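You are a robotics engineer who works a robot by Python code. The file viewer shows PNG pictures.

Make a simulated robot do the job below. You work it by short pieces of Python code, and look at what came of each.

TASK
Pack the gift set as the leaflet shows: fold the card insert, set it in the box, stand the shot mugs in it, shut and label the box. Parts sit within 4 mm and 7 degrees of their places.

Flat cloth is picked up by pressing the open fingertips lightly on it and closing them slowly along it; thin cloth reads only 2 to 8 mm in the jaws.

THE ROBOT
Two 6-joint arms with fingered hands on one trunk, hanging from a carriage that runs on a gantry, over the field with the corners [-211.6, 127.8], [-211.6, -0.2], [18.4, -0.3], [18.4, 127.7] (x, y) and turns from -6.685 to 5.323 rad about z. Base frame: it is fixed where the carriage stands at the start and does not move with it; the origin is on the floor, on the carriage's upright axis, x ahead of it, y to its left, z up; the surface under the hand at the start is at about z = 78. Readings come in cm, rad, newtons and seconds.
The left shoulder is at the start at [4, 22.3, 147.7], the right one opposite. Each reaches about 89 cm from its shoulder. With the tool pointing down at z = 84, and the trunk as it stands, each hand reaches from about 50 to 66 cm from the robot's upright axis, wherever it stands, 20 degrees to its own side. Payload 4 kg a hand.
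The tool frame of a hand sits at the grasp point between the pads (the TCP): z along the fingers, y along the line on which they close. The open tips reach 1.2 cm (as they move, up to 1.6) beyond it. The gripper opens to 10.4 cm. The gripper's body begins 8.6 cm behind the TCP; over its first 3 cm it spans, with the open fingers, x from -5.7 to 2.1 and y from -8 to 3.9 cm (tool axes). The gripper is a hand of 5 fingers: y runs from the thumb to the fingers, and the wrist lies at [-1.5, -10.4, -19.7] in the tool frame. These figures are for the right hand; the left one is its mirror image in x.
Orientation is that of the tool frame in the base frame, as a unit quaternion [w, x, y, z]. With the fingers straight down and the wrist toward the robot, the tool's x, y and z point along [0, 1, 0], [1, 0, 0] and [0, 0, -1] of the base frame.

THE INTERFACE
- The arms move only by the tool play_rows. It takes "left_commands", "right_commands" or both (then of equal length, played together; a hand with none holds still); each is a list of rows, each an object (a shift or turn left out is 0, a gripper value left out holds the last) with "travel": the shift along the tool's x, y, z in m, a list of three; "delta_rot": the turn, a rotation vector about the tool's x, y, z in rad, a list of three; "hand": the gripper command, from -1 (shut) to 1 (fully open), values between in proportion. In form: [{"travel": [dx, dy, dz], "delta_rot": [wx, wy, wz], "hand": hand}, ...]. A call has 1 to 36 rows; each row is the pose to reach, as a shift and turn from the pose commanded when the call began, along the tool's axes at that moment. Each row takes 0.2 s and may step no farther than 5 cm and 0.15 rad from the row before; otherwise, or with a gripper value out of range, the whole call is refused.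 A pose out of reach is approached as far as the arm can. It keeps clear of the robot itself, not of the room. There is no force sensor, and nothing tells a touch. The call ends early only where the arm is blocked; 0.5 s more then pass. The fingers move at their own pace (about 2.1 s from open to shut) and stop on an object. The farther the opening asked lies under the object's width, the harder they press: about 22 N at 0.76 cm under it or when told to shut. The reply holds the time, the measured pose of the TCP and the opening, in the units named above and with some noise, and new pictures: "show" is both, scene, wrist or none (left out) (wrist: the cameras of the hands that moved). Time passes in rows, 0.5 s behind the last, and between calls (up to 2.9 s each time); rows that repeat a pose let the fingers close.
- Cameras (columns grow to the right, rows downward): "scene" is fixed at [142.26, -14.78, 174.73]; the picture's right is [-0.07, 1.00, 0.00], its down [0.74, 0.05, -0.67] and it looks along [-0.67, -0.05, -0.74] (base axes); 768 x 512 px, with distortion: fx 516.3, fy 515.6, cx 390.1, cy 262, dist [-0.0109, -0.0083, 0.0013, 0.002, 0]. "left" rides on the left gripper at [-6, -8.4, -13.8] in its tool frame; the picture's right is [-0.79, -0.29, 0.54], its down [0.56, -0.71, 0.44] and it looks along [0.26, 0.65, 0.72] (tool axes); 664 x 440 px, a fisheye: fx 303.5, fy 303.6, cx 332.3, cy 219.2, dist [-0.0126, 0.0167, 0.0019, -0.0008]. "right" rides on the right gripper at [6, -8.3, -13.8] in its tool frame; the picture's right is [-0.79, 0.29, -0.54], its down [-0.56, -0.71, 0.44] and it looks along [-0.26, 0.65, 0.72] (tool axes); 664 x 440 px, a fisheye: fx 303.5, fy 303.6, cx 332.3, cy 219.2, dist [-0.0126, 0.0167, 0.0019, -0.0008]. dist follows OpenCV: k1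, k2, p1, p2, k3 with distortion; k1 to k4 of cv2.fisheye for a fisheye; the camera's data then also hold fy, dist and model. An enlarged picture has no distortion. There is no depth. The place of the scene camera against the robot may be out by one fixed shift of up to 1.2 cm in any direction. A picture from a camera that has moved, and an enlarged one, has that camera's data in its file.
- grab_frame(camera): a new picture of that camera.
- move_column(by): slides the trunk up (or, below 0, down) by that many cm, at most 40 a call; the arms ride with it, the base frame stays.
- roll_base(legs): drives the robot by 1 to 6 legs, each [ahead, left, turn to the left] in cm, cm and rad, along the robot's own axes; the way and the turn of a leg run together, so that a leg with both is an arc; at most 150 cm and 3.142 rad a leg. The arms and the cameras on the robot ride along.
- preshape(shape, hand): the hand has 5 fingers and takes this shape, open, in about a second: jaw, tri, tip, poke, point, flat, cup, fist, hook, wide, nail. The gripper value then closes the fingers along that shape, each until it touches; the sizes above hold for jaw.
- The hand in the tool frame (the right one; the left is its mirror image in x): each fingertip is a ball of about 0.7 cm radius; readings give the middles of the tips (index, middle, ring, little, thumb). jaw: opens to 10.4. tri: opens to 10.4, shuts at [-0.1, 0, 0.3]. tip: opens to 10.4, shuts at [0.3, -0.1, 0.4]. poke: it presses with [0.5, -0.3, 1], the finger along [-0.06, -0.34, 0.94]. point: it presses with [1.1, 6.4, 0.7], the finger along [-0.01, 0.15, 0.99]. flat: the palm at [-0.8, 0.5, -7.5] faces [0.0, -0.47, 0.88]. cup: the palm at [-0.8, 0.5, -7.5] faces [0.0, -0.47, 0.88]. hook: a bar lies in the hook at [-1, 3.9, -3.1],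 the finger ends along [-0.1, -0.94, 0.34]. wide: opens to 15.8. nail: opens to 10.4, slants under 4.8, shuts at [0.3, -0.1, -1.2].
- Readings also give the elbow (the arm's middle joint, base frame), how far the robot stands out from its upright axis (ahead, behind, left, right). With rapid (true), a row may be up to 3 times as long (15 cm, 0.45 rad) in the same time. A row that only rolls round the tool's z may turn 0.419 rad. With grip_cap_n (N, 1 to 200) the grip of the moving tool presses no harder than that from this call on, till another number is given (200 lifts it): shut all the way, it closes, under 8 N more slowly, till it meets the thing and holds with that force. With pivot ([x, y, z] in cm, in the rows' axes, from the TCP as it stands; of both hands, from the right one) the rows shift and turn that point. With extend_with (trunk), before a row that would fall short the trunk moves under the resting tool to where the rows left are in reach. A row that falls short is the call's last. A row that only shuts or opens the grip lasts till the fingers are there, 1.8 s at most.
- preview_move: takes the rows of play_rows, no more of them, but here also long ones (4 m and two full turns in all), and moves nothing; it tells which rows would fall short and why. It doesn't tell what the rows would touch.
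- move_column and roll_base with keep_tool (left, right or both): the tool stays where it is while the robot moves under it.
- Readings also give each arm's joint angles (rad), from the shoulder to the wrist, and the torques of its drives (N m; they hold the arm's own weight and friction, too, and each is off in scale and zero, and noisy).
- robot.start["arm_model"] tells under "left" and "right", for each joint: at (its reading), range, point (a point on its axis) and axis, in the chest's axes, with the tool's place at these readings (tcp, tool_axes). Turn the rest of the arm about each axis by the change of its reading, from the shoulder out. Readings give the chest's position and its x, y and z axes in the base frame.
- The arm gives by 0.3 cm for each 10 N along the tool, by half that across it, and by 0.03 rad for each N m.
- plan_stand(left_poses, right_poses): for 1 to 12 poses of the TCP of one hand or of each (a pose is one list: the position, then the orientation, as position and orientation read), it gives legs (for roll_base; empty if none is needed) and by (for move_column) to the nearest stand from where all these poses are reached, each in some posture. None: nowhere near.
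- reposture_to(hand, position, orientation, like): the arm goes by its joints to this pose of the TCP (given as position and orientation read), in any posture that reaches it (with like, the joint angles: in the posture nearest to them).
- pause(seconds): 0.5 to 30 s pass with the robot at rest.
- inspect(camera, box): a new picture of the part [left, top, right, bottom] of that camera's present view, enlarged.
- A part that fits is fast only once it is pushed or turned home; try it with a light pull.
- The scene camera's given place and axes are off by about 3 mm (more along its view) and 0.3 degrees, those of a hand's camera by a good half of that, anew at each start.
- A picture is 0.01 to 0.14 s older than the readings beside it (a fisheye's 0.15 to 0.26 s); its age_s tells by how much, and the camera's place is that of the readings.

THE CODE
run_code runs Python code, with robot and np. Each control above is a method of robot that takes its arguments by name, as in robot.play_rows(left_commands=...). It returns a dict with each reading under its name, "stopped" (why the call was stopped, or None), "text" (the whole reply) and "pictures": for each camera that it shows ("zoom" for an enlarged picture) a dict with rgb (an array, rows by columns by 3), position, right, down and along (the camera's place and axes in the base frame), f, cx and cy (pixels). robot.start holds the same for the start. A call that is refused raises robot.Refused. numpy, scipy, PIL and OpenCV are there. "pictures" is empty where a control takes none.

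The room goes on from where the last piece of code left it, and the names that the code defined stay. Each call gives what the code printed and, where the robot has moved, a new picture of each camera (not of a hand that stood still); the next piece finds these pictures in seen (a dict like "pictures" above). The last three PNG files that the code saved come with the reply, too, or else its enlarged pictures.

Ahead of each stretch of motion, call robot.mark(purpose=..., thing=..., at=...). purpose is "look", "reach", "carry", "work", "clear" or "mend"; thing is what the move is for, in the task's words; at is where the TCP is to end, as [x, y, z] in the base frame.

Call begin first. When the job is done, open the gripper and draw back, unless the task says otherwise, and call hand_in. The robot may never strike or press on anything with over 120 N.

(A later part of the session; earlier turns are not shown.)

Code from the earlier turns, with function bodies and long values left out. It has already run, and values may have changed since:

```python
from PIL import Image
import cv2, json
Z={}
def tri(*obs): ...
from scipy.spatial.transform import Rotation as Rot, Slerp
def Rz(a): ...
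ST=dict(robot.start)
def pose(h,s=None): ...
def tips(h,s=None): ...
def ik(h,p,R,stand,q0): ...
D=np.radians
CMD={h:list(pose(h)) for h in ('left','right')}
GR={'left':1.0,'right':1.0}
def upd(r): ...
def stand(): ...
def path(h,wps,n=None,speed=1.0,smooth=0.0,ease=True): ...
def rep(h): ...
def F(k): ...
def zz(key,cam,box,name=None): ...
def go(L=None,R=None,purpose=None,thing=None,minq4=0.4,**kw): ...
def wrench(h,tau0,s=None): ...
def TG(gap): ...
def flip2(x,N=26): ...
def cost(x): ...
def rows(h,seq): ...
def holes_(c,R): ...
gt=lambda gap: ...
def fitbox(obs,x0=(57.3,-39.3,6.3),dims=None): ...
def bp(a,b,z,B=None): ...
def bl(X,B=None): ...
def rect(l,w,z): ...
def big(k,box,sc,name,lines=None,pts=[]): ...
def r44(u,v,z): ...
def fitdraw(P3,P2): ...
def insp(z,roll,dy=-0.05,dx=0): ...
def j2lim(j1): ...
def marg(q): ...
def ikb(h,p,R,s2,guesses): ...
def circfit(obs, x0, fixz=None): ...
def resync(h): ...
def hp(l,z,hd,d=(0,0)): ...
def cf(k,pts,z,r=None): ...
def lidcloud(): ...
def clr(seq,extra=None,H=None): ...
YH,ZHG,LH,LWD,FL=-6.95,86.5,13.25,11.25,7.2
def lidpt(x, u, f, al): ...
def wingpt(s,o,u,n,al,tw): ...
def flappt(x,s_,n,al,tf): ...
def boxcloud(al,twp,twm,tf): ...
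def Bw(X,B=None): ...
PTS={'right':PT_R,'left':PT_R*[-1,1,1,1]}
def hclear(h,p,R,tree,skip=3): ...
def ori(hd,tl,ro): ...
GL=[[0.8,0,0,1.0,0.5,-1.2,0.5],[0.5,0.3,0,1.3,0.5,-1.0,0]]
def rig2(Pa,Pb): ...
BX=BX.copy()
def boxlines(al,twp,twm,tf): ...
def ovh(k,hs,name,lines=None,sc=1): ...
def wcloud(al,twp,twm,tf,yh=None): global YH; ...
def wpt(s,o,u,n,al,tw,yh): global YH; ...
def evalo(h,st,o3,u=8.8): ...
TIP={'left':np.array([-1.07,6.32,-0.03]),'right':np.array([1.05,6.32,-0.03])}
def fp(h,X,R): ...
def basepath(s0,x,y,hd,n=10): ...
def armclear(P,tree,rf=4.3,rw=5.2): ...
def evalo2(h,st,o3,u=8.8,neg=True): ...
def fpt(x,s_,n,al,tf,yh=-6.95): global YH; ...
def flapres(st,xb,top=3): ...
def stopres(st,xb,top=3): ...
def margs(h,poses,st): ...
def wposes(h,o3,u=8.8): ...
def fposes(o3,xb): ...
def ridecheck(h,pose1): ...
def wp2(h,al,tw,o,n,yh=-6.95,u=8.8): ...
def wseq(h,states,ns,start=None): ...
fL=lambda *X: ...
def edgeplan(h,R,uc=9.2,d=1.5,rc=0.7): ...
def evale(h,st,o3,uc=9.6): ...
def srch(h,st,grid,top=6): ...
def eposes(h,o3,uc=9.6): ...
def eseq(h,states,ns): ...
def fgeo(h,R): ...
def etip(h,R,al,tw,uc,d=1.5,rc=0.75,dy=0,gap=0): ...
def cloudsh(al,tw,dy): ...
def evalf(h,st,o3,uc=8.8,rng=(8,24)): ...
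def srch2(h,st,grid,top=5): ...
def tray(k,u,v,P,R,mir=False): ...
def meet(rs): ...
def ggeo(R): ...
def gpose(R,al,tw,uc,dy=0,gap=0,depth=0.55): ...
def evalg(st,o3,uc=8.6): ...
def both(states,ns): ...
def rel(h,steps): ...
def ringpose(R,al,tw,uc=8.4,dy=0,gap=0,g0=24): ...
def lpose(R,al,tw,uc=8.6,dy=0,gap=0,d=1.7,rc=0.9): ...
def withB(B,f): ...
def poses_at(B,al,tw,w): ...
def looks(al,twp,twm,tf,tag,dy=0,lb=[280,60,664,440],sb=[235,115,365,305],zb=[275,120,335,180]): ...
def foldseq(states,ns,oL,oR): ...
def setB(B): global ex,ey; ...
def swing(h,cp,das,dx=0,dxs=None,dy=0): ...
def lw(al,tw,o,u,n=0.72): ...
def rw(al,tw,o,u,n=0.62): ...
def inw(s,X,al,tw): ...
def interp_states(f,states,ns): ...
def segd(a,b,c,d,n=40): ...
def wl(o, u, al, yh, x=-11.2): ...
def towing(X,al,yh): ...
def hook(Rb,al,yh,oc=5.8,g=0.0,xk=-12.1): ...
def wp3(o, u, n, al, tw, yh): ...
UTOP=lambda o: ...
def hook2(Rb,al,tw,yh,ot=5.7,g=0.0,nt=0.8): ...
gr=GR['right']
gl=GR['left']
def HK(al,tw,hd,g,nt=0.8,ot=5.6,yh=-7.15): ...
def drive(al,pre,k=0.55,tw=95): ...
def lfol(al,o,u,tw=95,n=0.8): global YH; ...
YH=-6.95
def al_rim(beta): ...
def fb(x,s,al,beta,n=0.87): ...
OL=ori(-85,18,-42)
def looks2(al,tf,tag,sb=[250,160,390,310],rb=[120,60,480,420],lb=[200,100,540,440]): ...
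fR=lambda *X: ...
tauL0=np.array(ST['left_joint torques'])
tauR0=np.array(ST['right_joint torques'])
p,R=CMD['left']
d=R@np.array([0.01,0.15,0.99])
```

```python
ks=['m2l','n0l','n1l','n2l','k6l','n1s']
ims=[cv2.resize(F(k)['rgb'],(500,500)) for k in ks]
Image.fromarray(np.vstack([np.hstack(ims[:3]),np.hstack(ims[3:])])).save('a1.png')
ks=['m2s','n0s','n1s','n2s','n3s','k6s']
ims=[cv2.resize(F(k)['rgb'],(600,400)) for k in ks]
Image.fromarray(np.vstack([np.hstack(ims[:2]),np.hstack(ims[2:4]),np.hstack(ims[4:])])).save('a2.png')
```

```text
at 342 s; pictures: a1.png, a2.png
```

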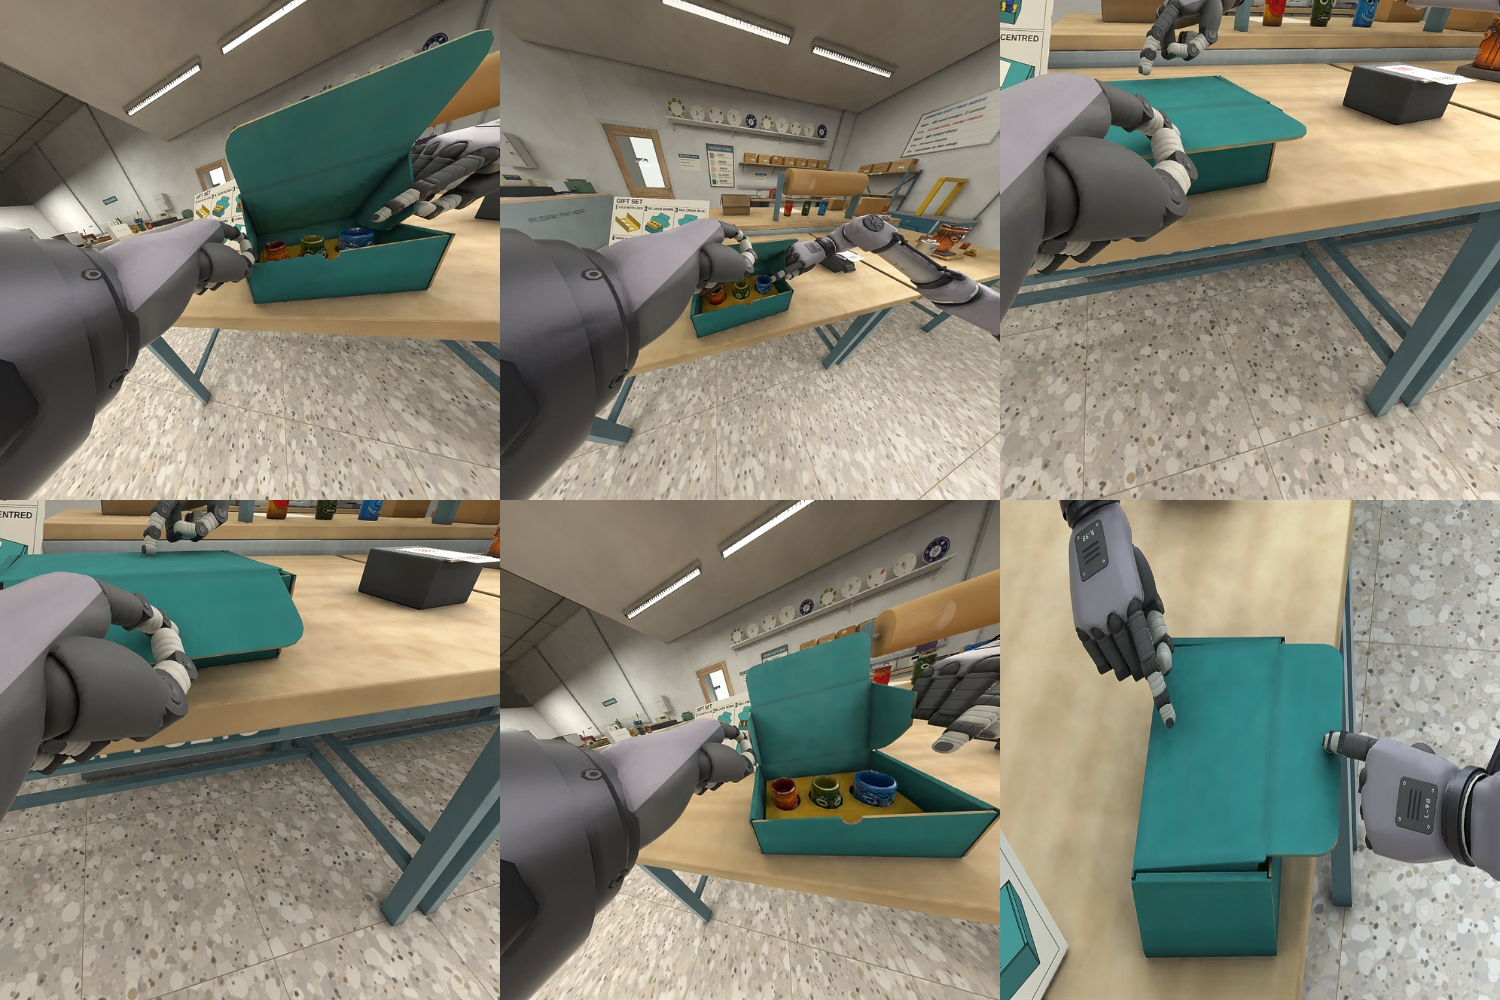

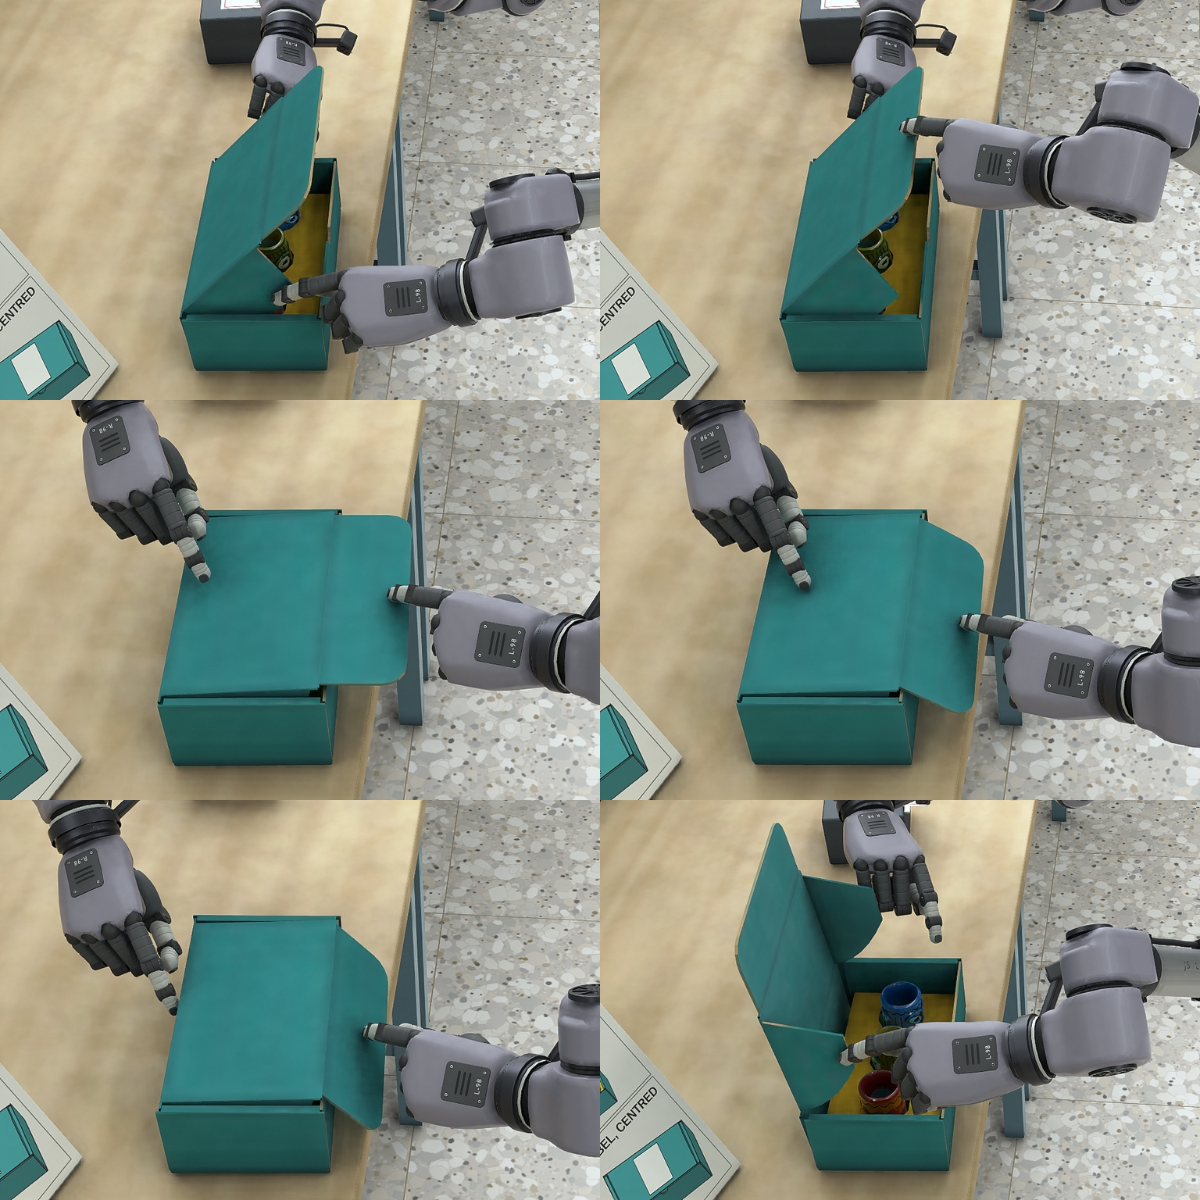

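```python
setB([56.93,-40.95,4.6])
print(bl(CMD['left'][0]+CMD['left'][1]@TIP['left']).round(2),bl(CMD['right'][0]+CMD['right'][1]@TIP['right']).round(2))
X1=fb(0.5,5.6,86.5,43,0.7);X2=fb(0.5,6.7,86.5,40,0.7);print(bl(X1).round(2),bl(X2).round(2))
L=path('left',[fp('left',X1,OL),fp('left',X2,OL)],n=6,smooth=0.3)
r=go(L,None,purpose='mend',thing='flap')
if r is not None:
    rep('left');rep('right');print(wrench('left',tauL0),wrench('right',tauR0))
    print(bl(tips('left')[0]).round(2),bl(tips('right')[0]).round(2))
    looks2(86.5,43.5,'p1')
```

```text
[ 0.77  9.27 84.14] [-1.18 -7.41 85.1 ]
[ 0.5  10.85 84.  ] [ 0.5  11.86 83.54]
left pos [ 56.96 -23.38  81.05] err [ 0.13 -0.09  0.19] rot err [-0.012  0.001 -0.005] gap 0.0 
   q [0.086, 0.229, 0.0, 1.765, 1.328, -1.339, -0.414] tau [8.93, 4.1, -0.36, 4.97, -0.11, 0.11, -0.11] elb [47.42, 14.91, 90.06]
left pos [ 56.96 -23.38  81.05] err [ 0.13 -0.09  0.19] rot err [-0.012  0.001 -0.005] gap 0.0 
   q [0.086, 0.229, 0.0, 1.765, 1.328, -1.339, -0.414] tau [8.93, 4.1, -0.36, 4.97, -0.11, 0.11, -0.11] elb [47.42, 14.91, 90.06]
right pos [ 50.48 -50.71  83.37] err [-0.04 -0.28 -0.  ] rot err [-0.002 -0.003 -0.006] gap 0.0 
   q [0.78, 0.01, 0.0, 0.962, 0.922, -1.553, -0.869] tau [20.05, -2.37, 0.03, 6.98, 0.8, -0.37, -0.01] elb [20.71, -34.77, 101.17]
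[ 0.86  1.11 -2.35 -0.05  0.09  0.  ] [ 0.02  3.76  1.24 -0.16  0.09  0.21]
[ 0.78 11.11 84.4 ] [-1.33 -7.66 85.05]
at 344 s; pictures: scene, right, left, o1.png, o2.png, o3.png
```

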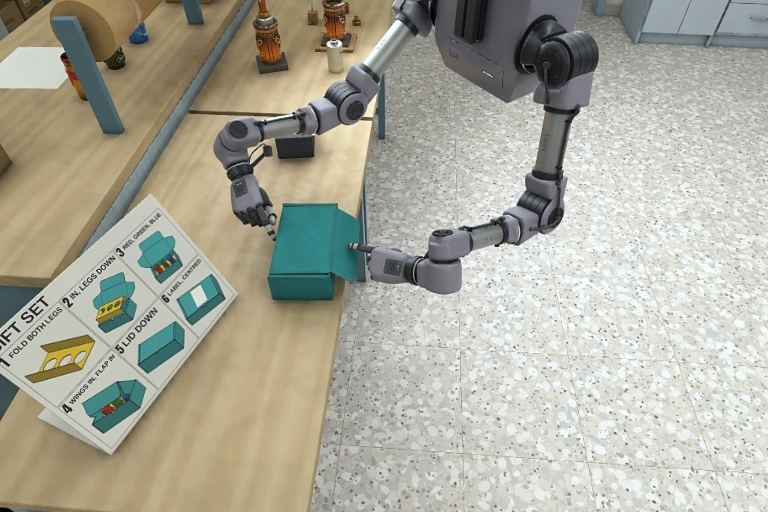

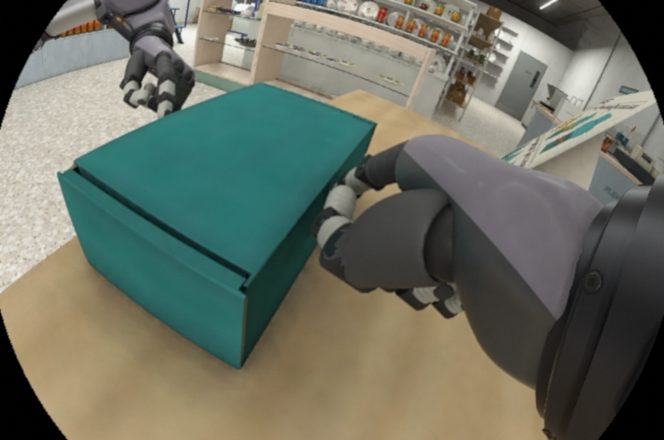

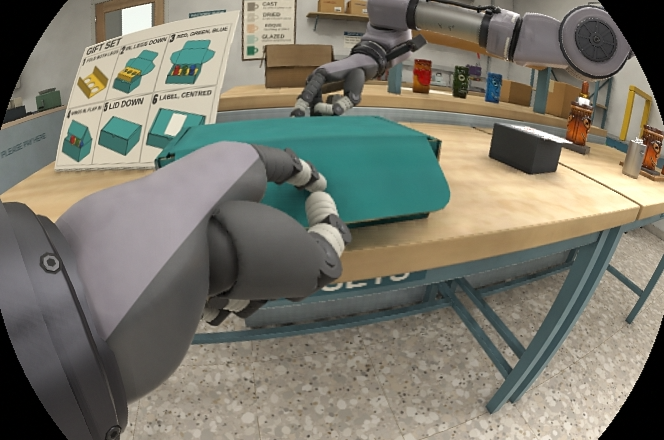

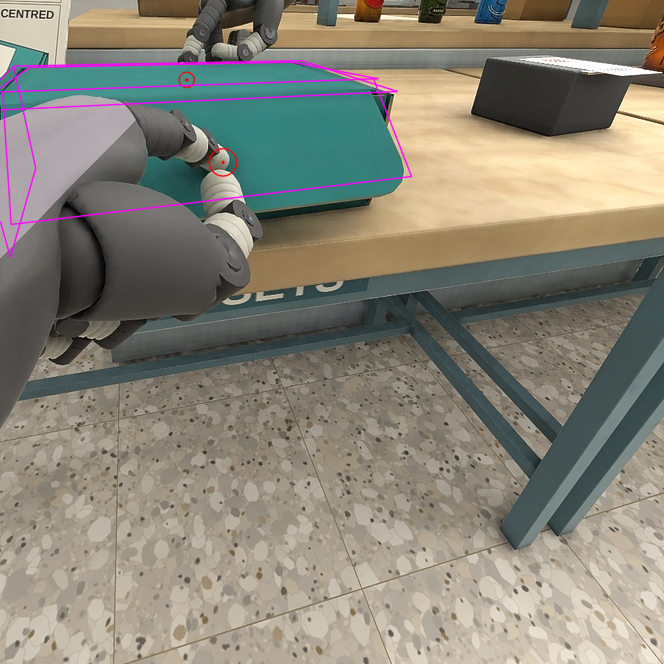

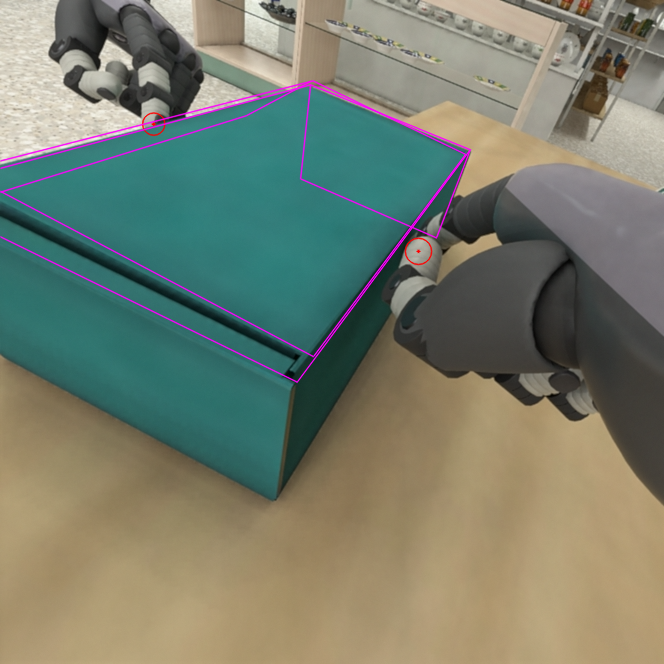

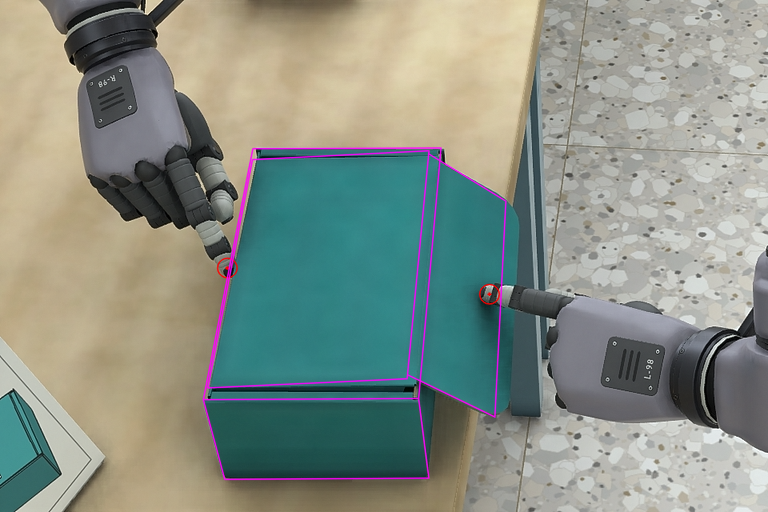

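```python
print(ST['left_fingertips'],ST['right_fingertips'])
zz('p1a','scene',[290,262,375,308],'a1.png'); zz('p1b','scene',[305,190,390,246],'a2.png'); zz('p1c','left',[300,100,470,240],'a3.png')
```

```text
[[-1.26, 7.14, -0.38], [1.03, -0.72, -5.7], [2.67, -1.02, -6.27], [4.24, -1.23, -6.7], [-1.76, 3.15, -2.72]] [[1.09, 6.22, 0.03], [-0.97, -0.76, -5.71], [-2.62, -0.96, -6.17], [-4.3, -1.07, -6.74], [1.83, 3.15, -2.7]]
at 344 s; pictures: a1.png, a2.png, a3.png
```

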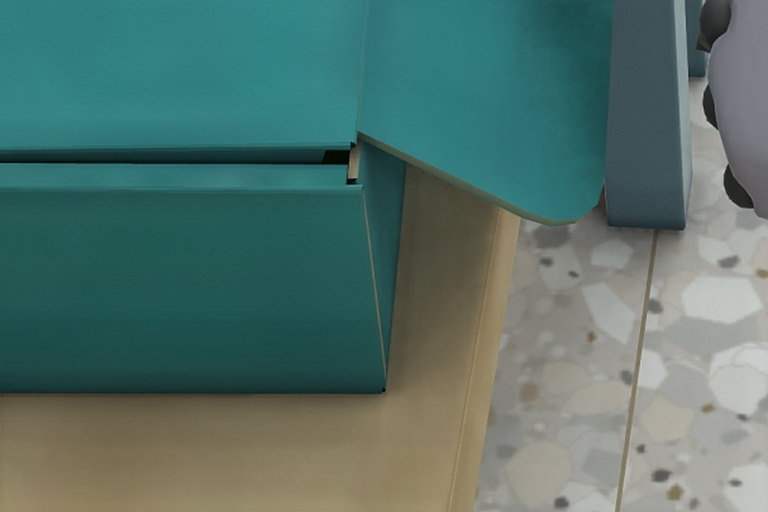

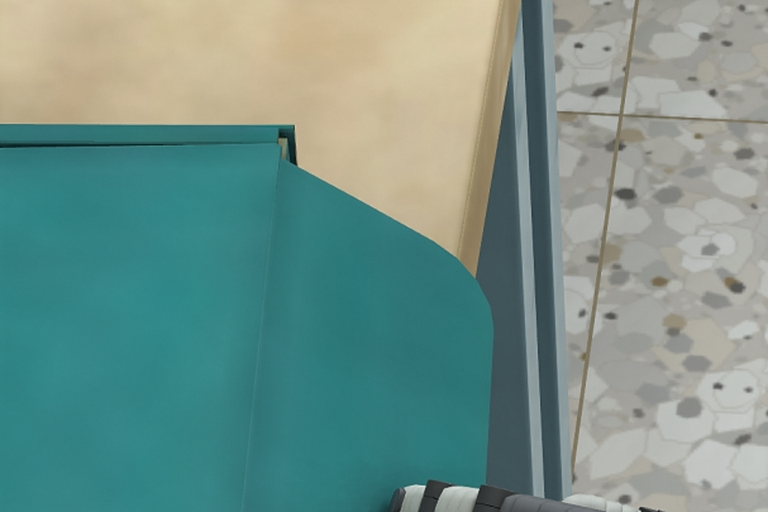

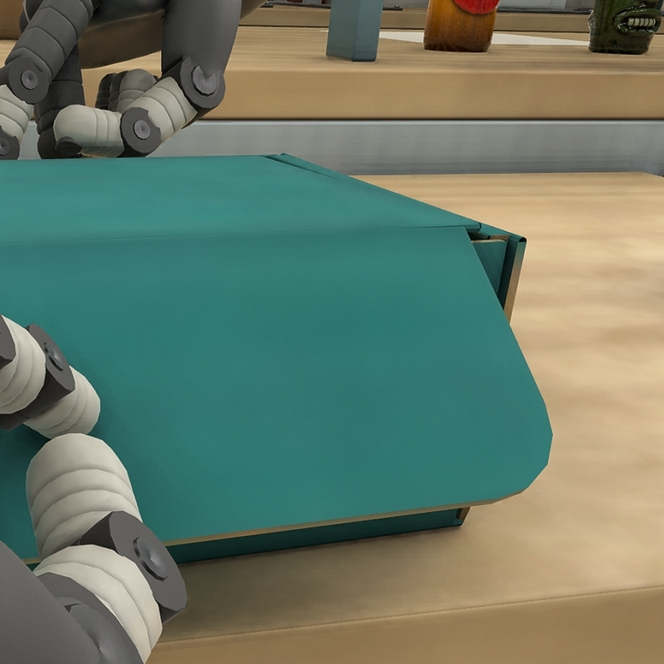

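```python
old=ST['left_fingertips'][0]
r=robot.pause(seconds=1.0);upd(r)
print(old,ST['left_fingertips'][0],ST['left_finger_gap']);rep('left');rep('right');print(wrench('left',tauL0),wrench('right',tauR0))
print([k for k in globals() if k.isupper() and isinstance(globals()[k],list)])
X,e=tri((F('p1b'),283,160),(F('p1c'),468,228));print('flap root -x',bl(X).round(2),e)
X,e=tri((F('p1b'),280,143),(F('p1c'),481,226));print('lid corner -x',bl(X).round(2),e)
X,e=tri((F('p1b'),295,125),(F('p1c'),526,239));print('box corner -x',bl(X).round(2),e)
X,e=tri((F('p1b'),493,325),(F('p1c'),490,500));print('tip',bl(X).round(2),e)
```

```text
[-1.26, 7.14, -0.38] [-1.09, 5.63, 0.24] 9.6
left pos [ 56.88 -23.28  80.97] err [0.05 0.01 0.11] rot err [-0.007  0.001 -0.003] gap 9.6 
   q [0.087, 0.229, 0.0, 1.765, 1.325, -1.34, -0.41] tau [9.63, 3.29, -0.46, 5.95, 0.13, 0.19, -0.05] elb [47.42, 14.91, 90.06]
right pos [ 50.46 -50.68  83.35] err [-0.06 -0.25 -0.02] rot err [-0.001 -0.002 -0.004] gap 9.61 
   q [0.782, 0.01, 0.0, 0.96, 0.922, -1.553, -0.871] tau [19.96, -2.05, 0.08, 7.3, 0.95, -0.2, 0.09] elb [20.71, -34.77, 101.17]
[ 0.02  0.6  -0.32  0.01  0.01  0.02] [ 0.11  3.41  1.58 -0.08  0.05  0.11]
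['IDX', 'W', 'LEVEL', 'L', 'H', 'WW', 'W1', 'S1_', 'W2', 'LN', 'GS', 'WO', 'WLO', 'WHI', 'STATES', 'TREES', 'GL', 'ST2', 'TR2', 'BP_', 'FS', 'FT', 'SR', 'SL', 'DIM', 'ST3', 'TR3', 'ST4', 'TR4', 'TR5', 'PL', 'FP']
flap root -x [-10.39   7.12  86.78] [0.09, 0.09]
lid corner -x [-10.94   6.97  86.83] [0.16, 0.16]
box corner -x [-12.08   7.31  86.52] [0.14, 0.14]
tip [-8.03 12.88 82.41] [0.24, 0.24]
at 345 s; pictures: scene, left
```

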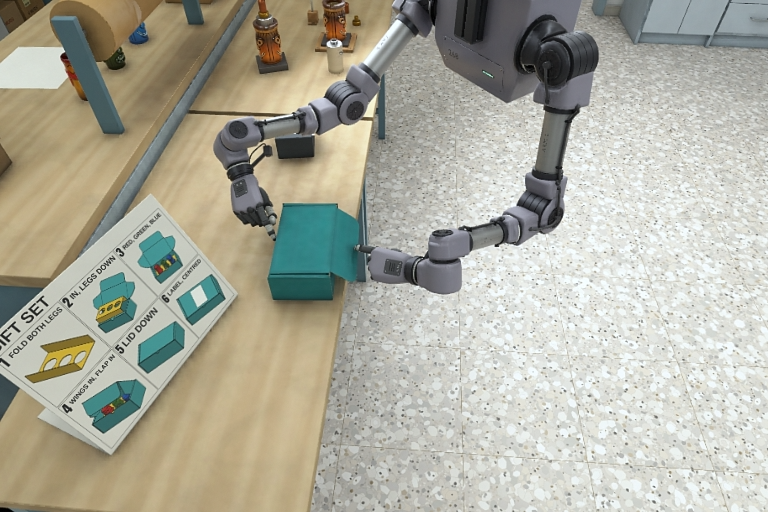

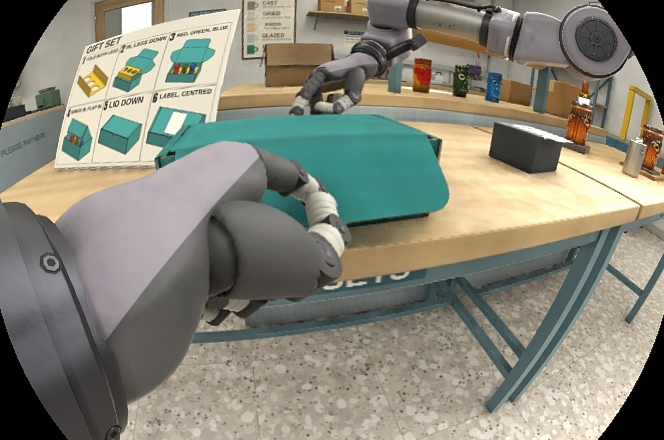

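```python
X=bp(0.5,9.87,83.96,[57.011,-40.812,4.087]);Rm=Rot.from_rotvec([-0.009,0,-0.01]).as_matrix()@OL
print('earlier tip tool',((X-np.array([57.33,-25.7,81.48]))@Rm).round(2))
print('tool axes in box',(Rz(D(BX[2])).T@OL).round(2))
print(bl(tips('left')).round(2))
zz('p2b','scene',[305,190,390,290],'a2.png'); zz('p2c','left',[260,100,470,240],'a3.png')
print(robot.start['text'][:3000])
```

```text
earlier tip tool [-1.16  5.69  0.09]
tool axes in box [[ 0.74  0.01 -0.67]
 [-0.2  -0.95 -0.23]
 [-0.64  0.31 -0.71]]
[[ 0.42 12.44 83.27]
 [ 5.94 19.44 84.1 ]
 [ 7.54 19.52 83.36]
 [ 9.   19.49 82.6 ]
 [ 1.9  15.64 85.  ]]
time: 0.0
left_position: [59.25, 42.58, 102.53]
left_orientation: [0.0, 0.707, 0.707, 0.0]
left_finger_gap: 10.34
left_shape: jaw
left_fingertips: [[-1.15, 5.82, 0.3], [0.97, 5.88, 0.43], [3.06, 5.87, -0.06], [5.52, 5.43, -1.81], [-0.02, -5.87, 0.25]]
left_joint angles: [0.372, 0.368, 0.0, 1.396, 0.393, -1.134, -0.07]
left_joint torques: [14.87, 7.56, -0.47, 6.76, -0.75, 0.69, -0.04]
left_elbow: [18.24, 34.44, 118.92]
right_position: [36.83, -49.73, 102.55]
right_orientation: [0.0, 0.707, 0.707, 0.0]
right_finger_gap: 10.35
right_shape: jaw
right_fingertips: [[1.06, 5.77, 0.32], [-1.02, 5.92, 0.43], [-3.08, 5.93, -0.03], [-5.58, 5.48, -1.73], [0.0, -5.93, 0.25]]
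right_joint angles: [-0.761, 1.264, 0.0, 1.934, 0.375, -0.44, 0.918]
right_joint torques: [3.78, 10.45, 0.22, 3.2, -0.8, 0.46, 0.12]
right_elbow: [-1.13, -55.0, 138.41]
trunk travel left (down, up): [-65.0, 15.0]
robot x, y, heading: [0.15, -0.05, 0.001]
stands out: [66.8, 9.4, 48.7, 62.4]
chest position: [0.05, 0.0, 147.83]
chest axes: [[1.0, 0.0, 0.0], [0.0, 1.0, 0.0], [0.0, 0.0, 1.0]]
at 345 s; pictures: a2.png, a3.png
```

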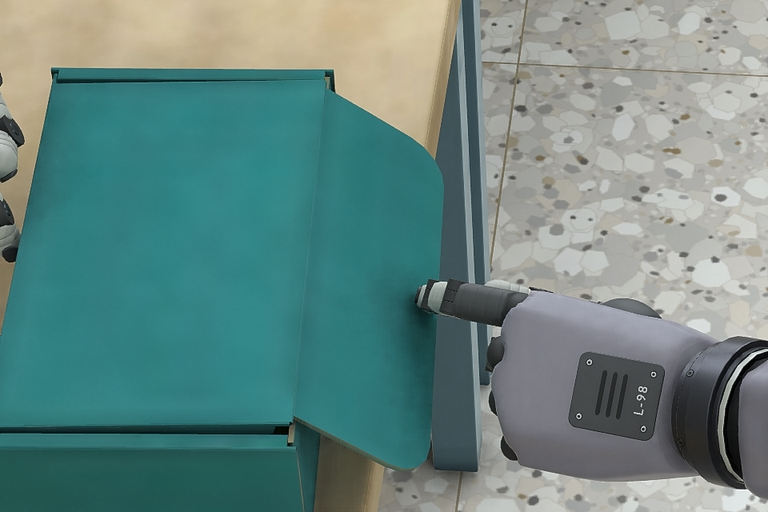

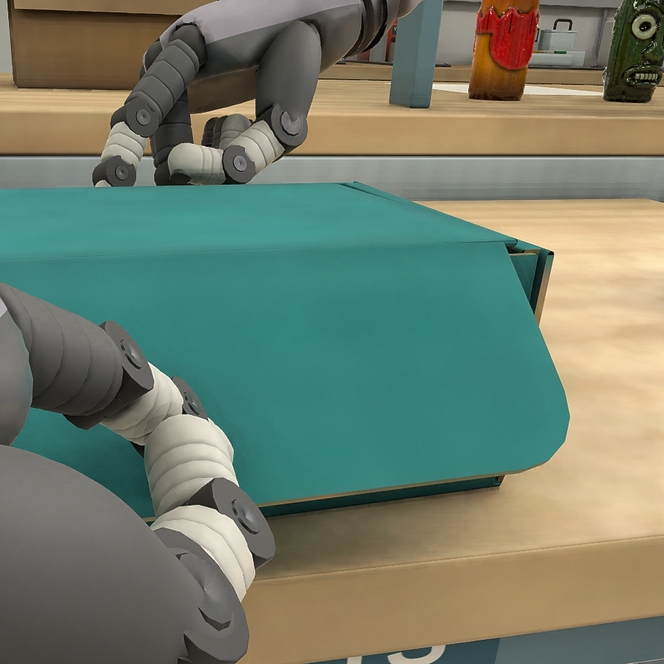

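```python
print([(np.round(j['range'],2)) for j in robot.start['arm_model']['left']['joints']] if 'joints' in robot.start['arm_model']['left'] else robot.start['arm_model']['left'])
LH=13.6;TIP['left']=np.array([-1.1,5.65,0.2])
st=stand()
def rampang(R):
    d=Rz(D(BX[2])).T@R@np.array([0,0.08,1.]);return np.degrees(np.arctan2(-d[1],-d[2]))
q0=np.array(ST['left_joint angles'])
for hd in(-100,-85,-70):
  for tl in(18,5,-8,-18):
    row=[]
    for ro in(-60,-42,-25,-10):
        R=ori(hd,tl,ro);p,_=fp('left',bp(0.2,6.4,87.2),R);q,e,P=ikb('left',p,R,st,[q0]+GL)
        row.append('%5.0f/%5.2f'%(rampang(R),marg(q) if e<0.1 else -1))
    print(hd,tl,row)
```

```text
{'at': [0.37106, 0.36879, 0.0, 1.39574, 0.39305, -1.13377, -0.06946], 'range': [[-1.15192, 2.96706], [-0.40143, 2.56563], [0.0, 0.0], [0.03491, 2.51327], [-2.86234, 2.86234], [-2.00713, 2.00713], [-3.00197, 3.00197]], 'point': [[4.0, 15.24, 0.0], [4.0, 22.3, 0.0], [7.49, 26.02, -8.97], [18.46, 34.7, -28.81], [28.63, 36.4, -29.56], [48.8, 43.96, -25.5], [52.11, 43.96, -29.9]], 'axis': [[0.0, -1.0, 0.0], [0.9319, 0.0, 0.3626], [0.0, 0.0, 0.0], [0.1307, -0.9328, -0.3359], [-0.9766, -0.0628, -0.2057], [0.0553, -0.9976, 0.0417], [-0.6017, 0.0, 0.7987]], 'slides': [False, False, False, False, False, False, False], 'tcp': [59.24, 42.46, -45.23], 'tool_axes': [[0.0001, 1.0, 0.0001], [1.0, -0.0001, -0.0001], [-0.0001, 0.0001, -1.0]], '_p': array([[  4.  ,  15.24,   0.  ],
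       [  4.  ,  22.3 ,   0.  ],
       [  7.49,  26.02,  -8.97],
       [ 18.46,  34.7 , -28.81],
       [ 28.63,  36.4 , -29.56],
       [ 48.8 ,  43.96, -25.5 ],
       [ 52.11,  43.96, -29.9 ]]), '_a': array([[ 0.        , -1.        ,  0.        ],
       [ 0.93193897,  0.        ,  0.36261516],
       [ 0.        ,  0.        ,  0.        ],
       [ 0.13069823, -0.93278734, -0.33589544],
       [-0.9765981 , -0.06279988, -0.2056996 ],
       [ 0.05529992, -0.99759863,  0.04169994],
       [-0.60171066,  0.        ,  0.79871415]])}
-100 18 ['    1/ 0.21', '   11/ 0.32', '   16/ 0.38', '   20/ 0.42']
-100 5 ['  -11/ 0.15', '   -2/ 0.17', '    3/ 0.16', '    7/ 0.18']
-100 -8 ['  -22/ 0.04', '  -14/ 0.00', '   -9/-0.03', '   -6/-0.03']
-100 -18 ['  -30/-1.00', '  -23/-1.00', '  -19/-1.00', '  -15/-1.00']
-85 18 ['   28/ 0.48', '   24/ 0.54', '   23/ 0.52', '   23/-0.21']
-85 5 ['   15/ 0.38', '   11/ 0.33', '   10/ 0.27', '   10/-0.42']
-85 -8 ['    2/ 0.23', '   -1/ 0.12', '   -3/ 0.05', '   -3/-0.51']
-85 -18 ['   -8/ 0.11', '  -12/-0.02', '  -13/-1.00', '  -13/-1.00']
-70 18 ['   45/ 0.74', '   35/ 0.52', '   29/-0.27', '   24/-1.00']
-70 5 ['   35/ 0.60', '   23/ 0.47', '   16/-0.35', '   12/-1.00']
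-70 -8 ['   25/ 0.42', '   12/ 0.23', '    4/-0.33', '   -1/-1.00']
-70 -18 ['   17/ 0.27', '    2/ 0.07', '   -5/-0.24', '  -10/-1.00']
at 345 s; pictures: none, as the robot has not moved
```

```python
def lt(y,z,R=None,x=0.4): return fp('left',bp(x,y,z),OL if R is None else R)
L=path('left',[lt(12.95,82.65),lt(13.1,82.05)],n=5,smooth=0.2)
L=[(p,R,gl) for p,R,g in L]
r=go(L,None,purpose='mend',thing='flap')
def st2(tag,al,tf):
    rep('left');print(ST['left_fingertips'][0],ST['right_fingertips'][0],'W',wrench('left',tauL0)[:3],wrench('right',tauR0)[:3])
    print('L',bl(tips('left')[0]).round(2),'R',bl(tips('right')[0]).round(2),'Rerr',(pose('right')[0]-CMD['right'][0]).round(2))
    looks2(al,tf,tag,lb=[220,60,500,300])
if r is not None: st2('p3',88,41)
```

```text
left pos [ 56.92 -22.8   79.91] err [ 0.15 -0.19  0.16] rot err [-0.009 -0.002 -0.008] gap 0.0 
   q [0.072, 0.239, 0.0, 1.747, 1.344, -1.33, -0.445] tau [9.65, 3.89, -0.38, 5.73, -0.07, 0.46, 0.0] elb [47.22, 15.95, 90.31]
left pos [ 56.92 -22.8   79.91] err [ 0.15 -0.19  0.16] rot err [-0.009 -0.002 -0.008] gap 0.0 
   q [0.072, 0.239, 0.0, 1.747, 1.344, -1.33, -0.445] tau [9.65, 3.89, -0.38, 5.73, -0.07, 0.46, 0.0] elb [47.22, 15.95, 90.31]
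[-1.19, 6.59, -0.09] [1.09, 6.34, 0.0] W [ 1.45  0.57 -0.68] [-0.27  3.68  1.77]
L [ 0.61 12.12 82.82] R [-1.26 -7.64 85.07] Rerr [-0.09 -0.25 -0.03]
at 347 s; pictures: scene, right, left, o1.png, o2.png, o3.png
```

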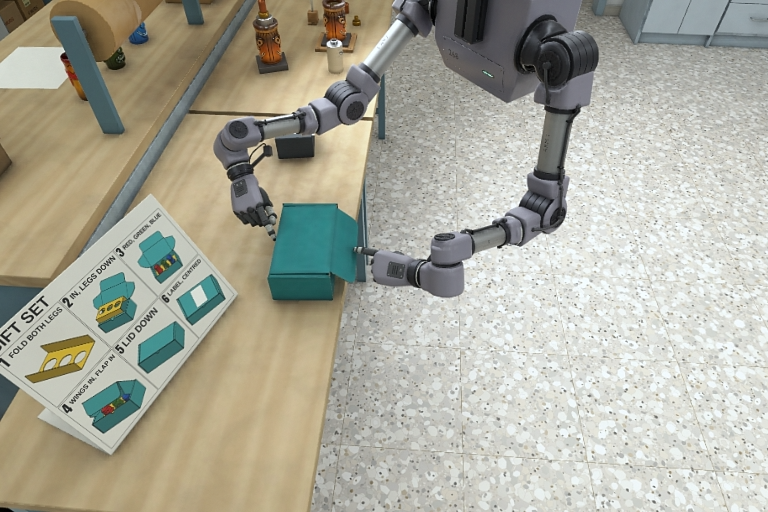

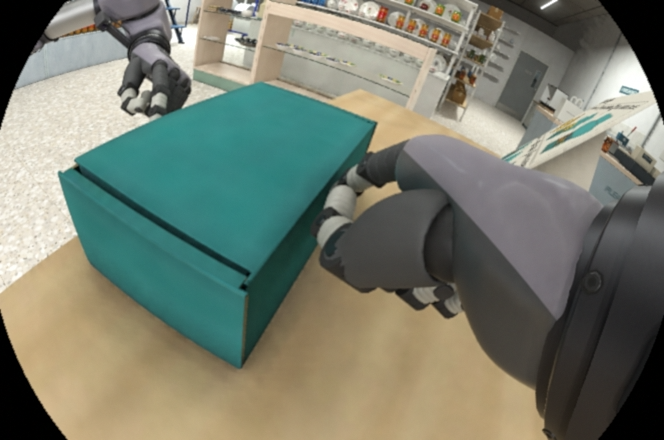

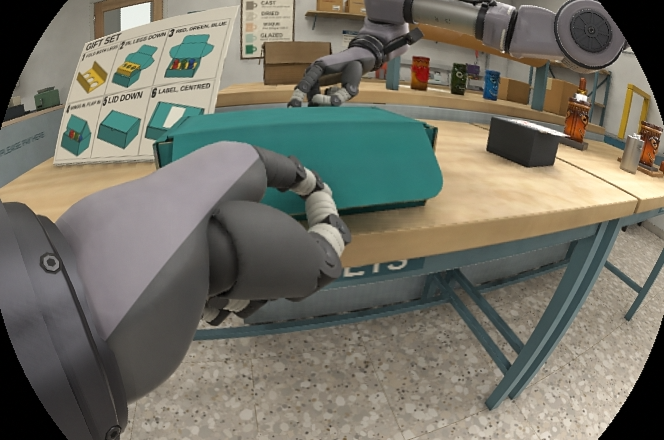

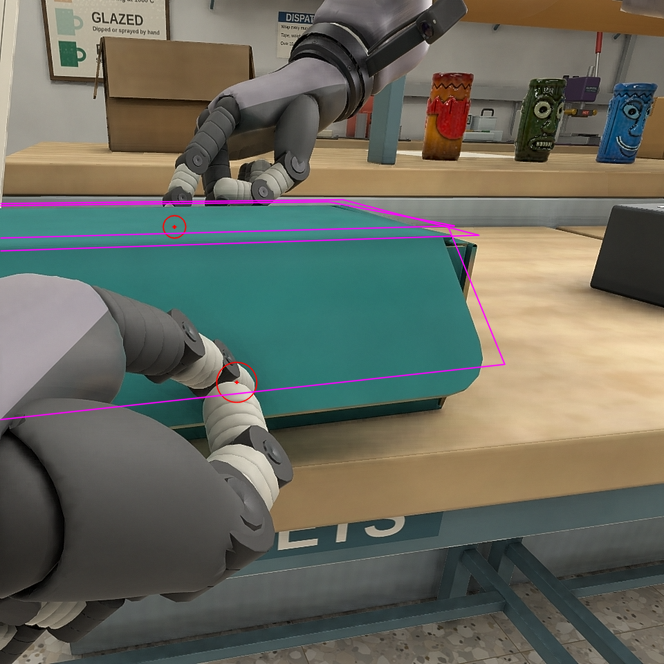

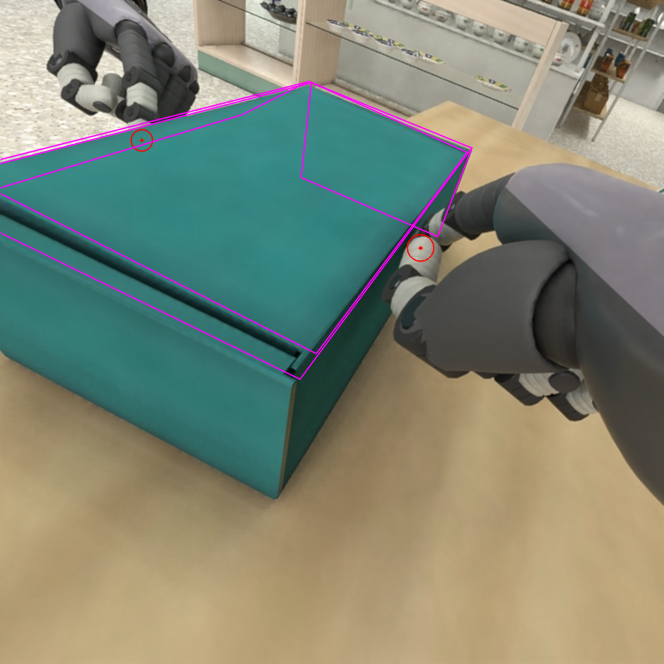

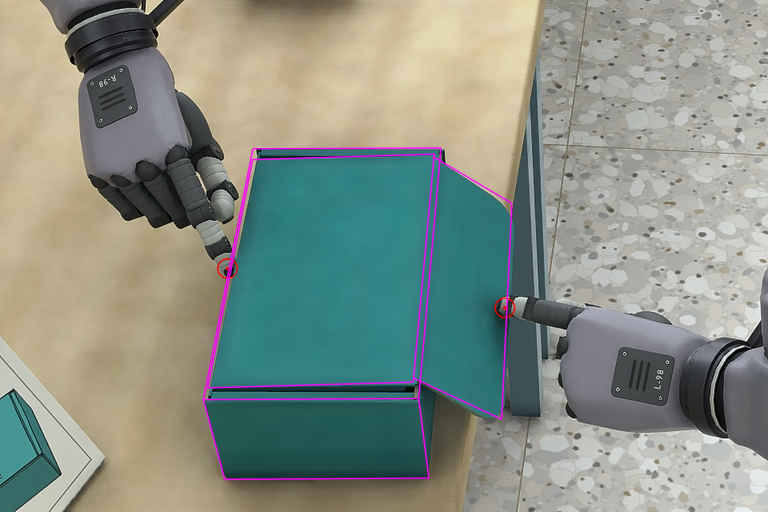

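```python
r=robot.pause(seconds=1.0);upd(r)
st2('p4',88,41)
```

```text
left pos [ 56.99 -22.68  79.91] err [ 0.22 -0.07  0.16] rot err [-0.006  0.001 -0.007] gap 9.59 
   q [0.072, 0.239, 0.0, 1.747, 1.342, -1.328, -0.442] tau [8.8, 3.72, -0.4, 5.92, 0.22, 0.32, -0.07] elb [47.22, 15.95, 90.31]
[-1.09, 6.18, 0.02] [1.09, 6.32, -0.06] W [ 0.08  1.19 -0.6 ] [-0.5   3.42  1.68]
L [ 0.7  12.57 82.53] R [-1.19 -7.58 85.12] Rerr [ 0.01 -0.18 -0.03]
at 348 s; pictures: scene, right, left, o1.png, o2.png, o3.png
```

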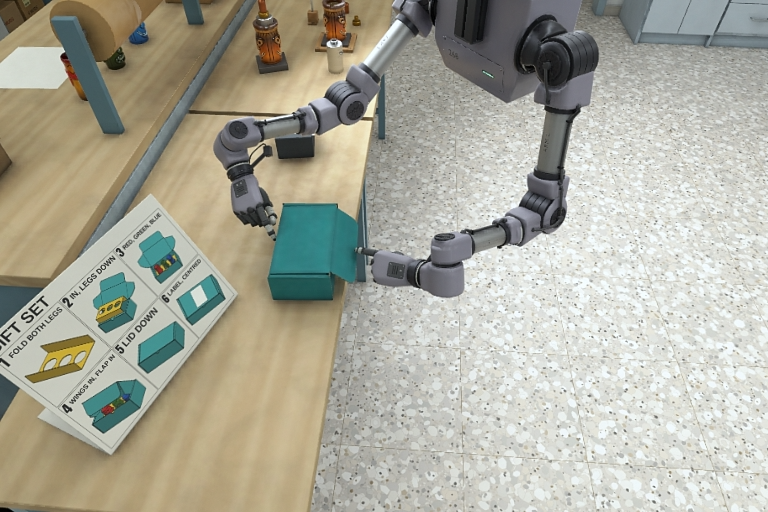

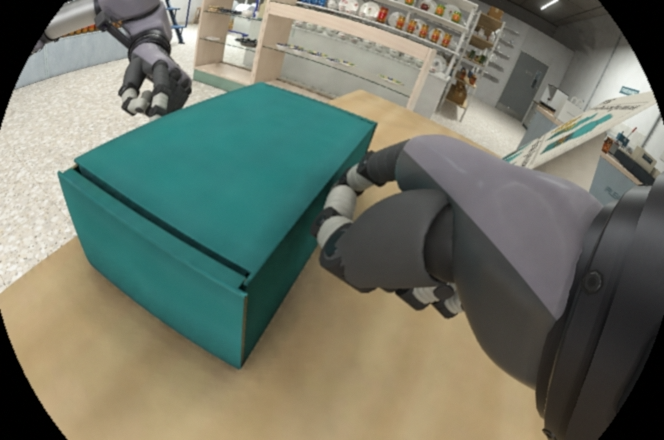

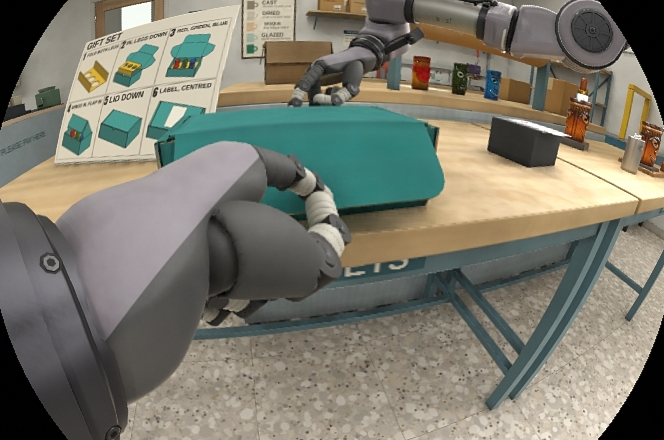

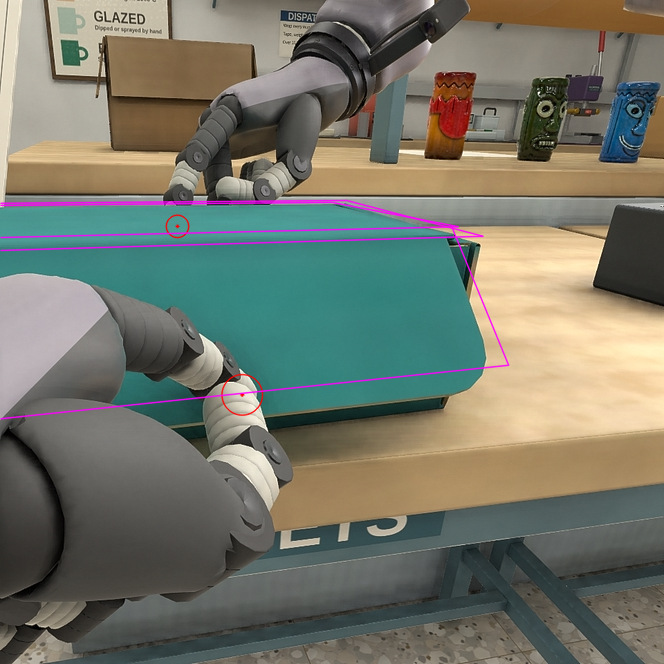

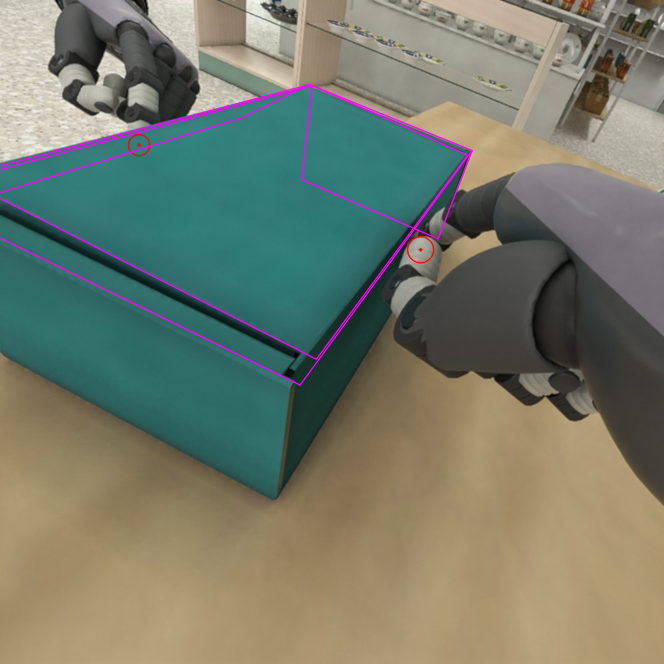

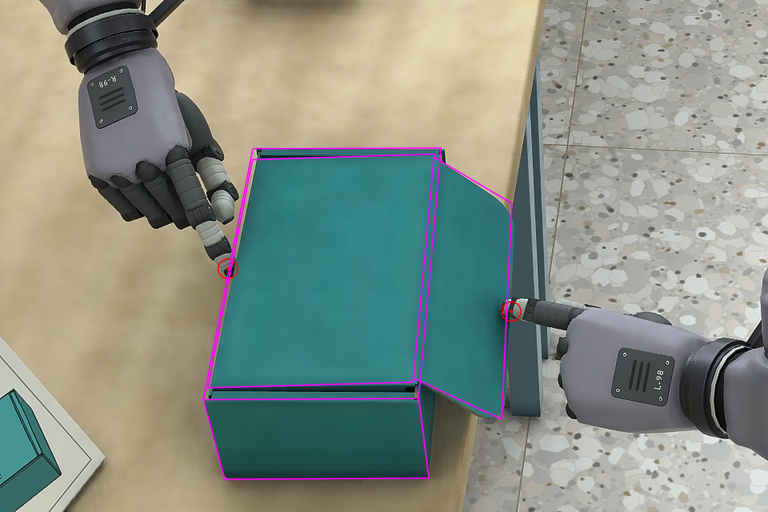

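```python
TIP['left']=np.array([-1.15,6.25,0.0])
def rampang(R):
    d=Rz(D(BX[2])).T@R@np.array([0,0.14,1.]);return np.degrees(np.arctan2(-d[1],-d[2]))
res=[]
for hd in range(-110,-69,5):
  for tl in range(-15,25,3):
    for ro in range(-66,-20,6):
        R=ori(hd,tl,ro);a=rampang(R)
        if not 1<a<6: continue
        m=[]
        for y,z in((12.9,81.7),(6.4,87.2)):
            p,_=fp('left',bp(0.2,y,z),R);q,e,P=ik('left',p,R,st,q0);m.append(marg(q) if e<0.1 else -1)
        res.append((round(min(m),2),hd,tl,ro,round(a,1),np.round(m,2),round(np.degrees(Rot.from_matrix(R@OL.T).magnitude())),q.round(2)))
res.sort(key=lambda x:-x[0])
for x in res[:14]:print(x)
print(rampang(OL))
```

```text
(np.float64(0.23), -95, 6, -60, np.float64(5.3), array([0.25, 0.23]), 25, array([ 0.48,  0.14,  0.  ,  1.32,  1.38, -1.72, -0.23]))
(np.float64(0.22), -95, 6, -66, np.float64(3.9), array([0.22, 0.22]), 30, array([ 0.51,  0.15,  0.  ,  1.21,  1.46, -1.73, -0.23]))
(np.float64(0.22), -90, -3, -60, np.float64(4.9), array([0.27, 0.22]), 28, array([ 0.43,  0.12,  0.  ,  1.47,  1.27, -1.73,  0.01]))
(np.float64(0.21), -100, 9, -48, np.float64(4.3), array([0.25, 0.21]), 20, array([ 0.48,  0.11,  0.  ,  1.39,  1.26, -1.74, -0.36]))
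(np.float64(0.21), -100, 12, -54, np.float64(4.9), array([0.23, 0.21]), 22, array([ 0.52,  0.13,  0.  ,  1.26,  1.37, -1.74, -0.41]))
(np.float64(0.21), -95, 3, -54, np.float64(3.3), array([0.25, 0.21]), 23, array([ 0.46,  0.12,  0.  ,  1.43,  1.26, -1.74, -0.18]))
(np.float64(0.21), -90, -6, -66, np.float64(3.2), array([0.24, 0.21]), 35, array([ 0.45,  0.13,  0.  ,  1.41,  1.33, -1.74,  0.07]))
(np.float64(0.2), -100, 15, -60, np.float64(4.8), array([0.2, 0.2]), 27, array([ 0.56,  0.14,  0.  ,  1.1 ,  1.47, -1.75, -0.48]))
(np.float64(0.2), -95, 3, -60, np.float64(2.2), array([0.23, 0.2 ]), 27, array([ 0.49,  0.13,  0.  ,  1.34,  1.34, -1.75, -0.17]))
(np.float64(0.2), -95, 3, -48, np.float64(4.2), array([0.26, 0.2 ]), 20, array([ 0.44,  0.09,  0.  ,  1.52,  1.16, -1.75, -0.19]))
(np.float64(0.2), -95, 3, -42, np.float64(5.0), array([0.27, 0.2 ]), 18, array([ 0.42,  0.07,  0.  ,  1.6 ,  1.06, -1.75, -0.21]))
(np.float64(0.2), -90, -3, -54, np.float64(4.2), array([0.27, 0.2 ]), 25, array([ 0.42,  0.1 ,  0.  ,  1.54,  1.17, -1.75, -0.01]))
(np.float64(0.19), -105, 12, -42, np.float64(4.1), array([0.23, 0.19]), 21, array([ 0.51,  0.1 ,  0.  ,  1.38,  1.23, -1.76, -0.49]))
(np.float64(0.19), -105, 15, -48, np.float64(3.9), array([0.21, 0.19]), 23, array([ 0.55,  0.12,  0.  ,  1.24,  1.34, -1.76, -0.53]))
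28.977868693427798
at 348 s; pictures: none, as the robot has not moved
```

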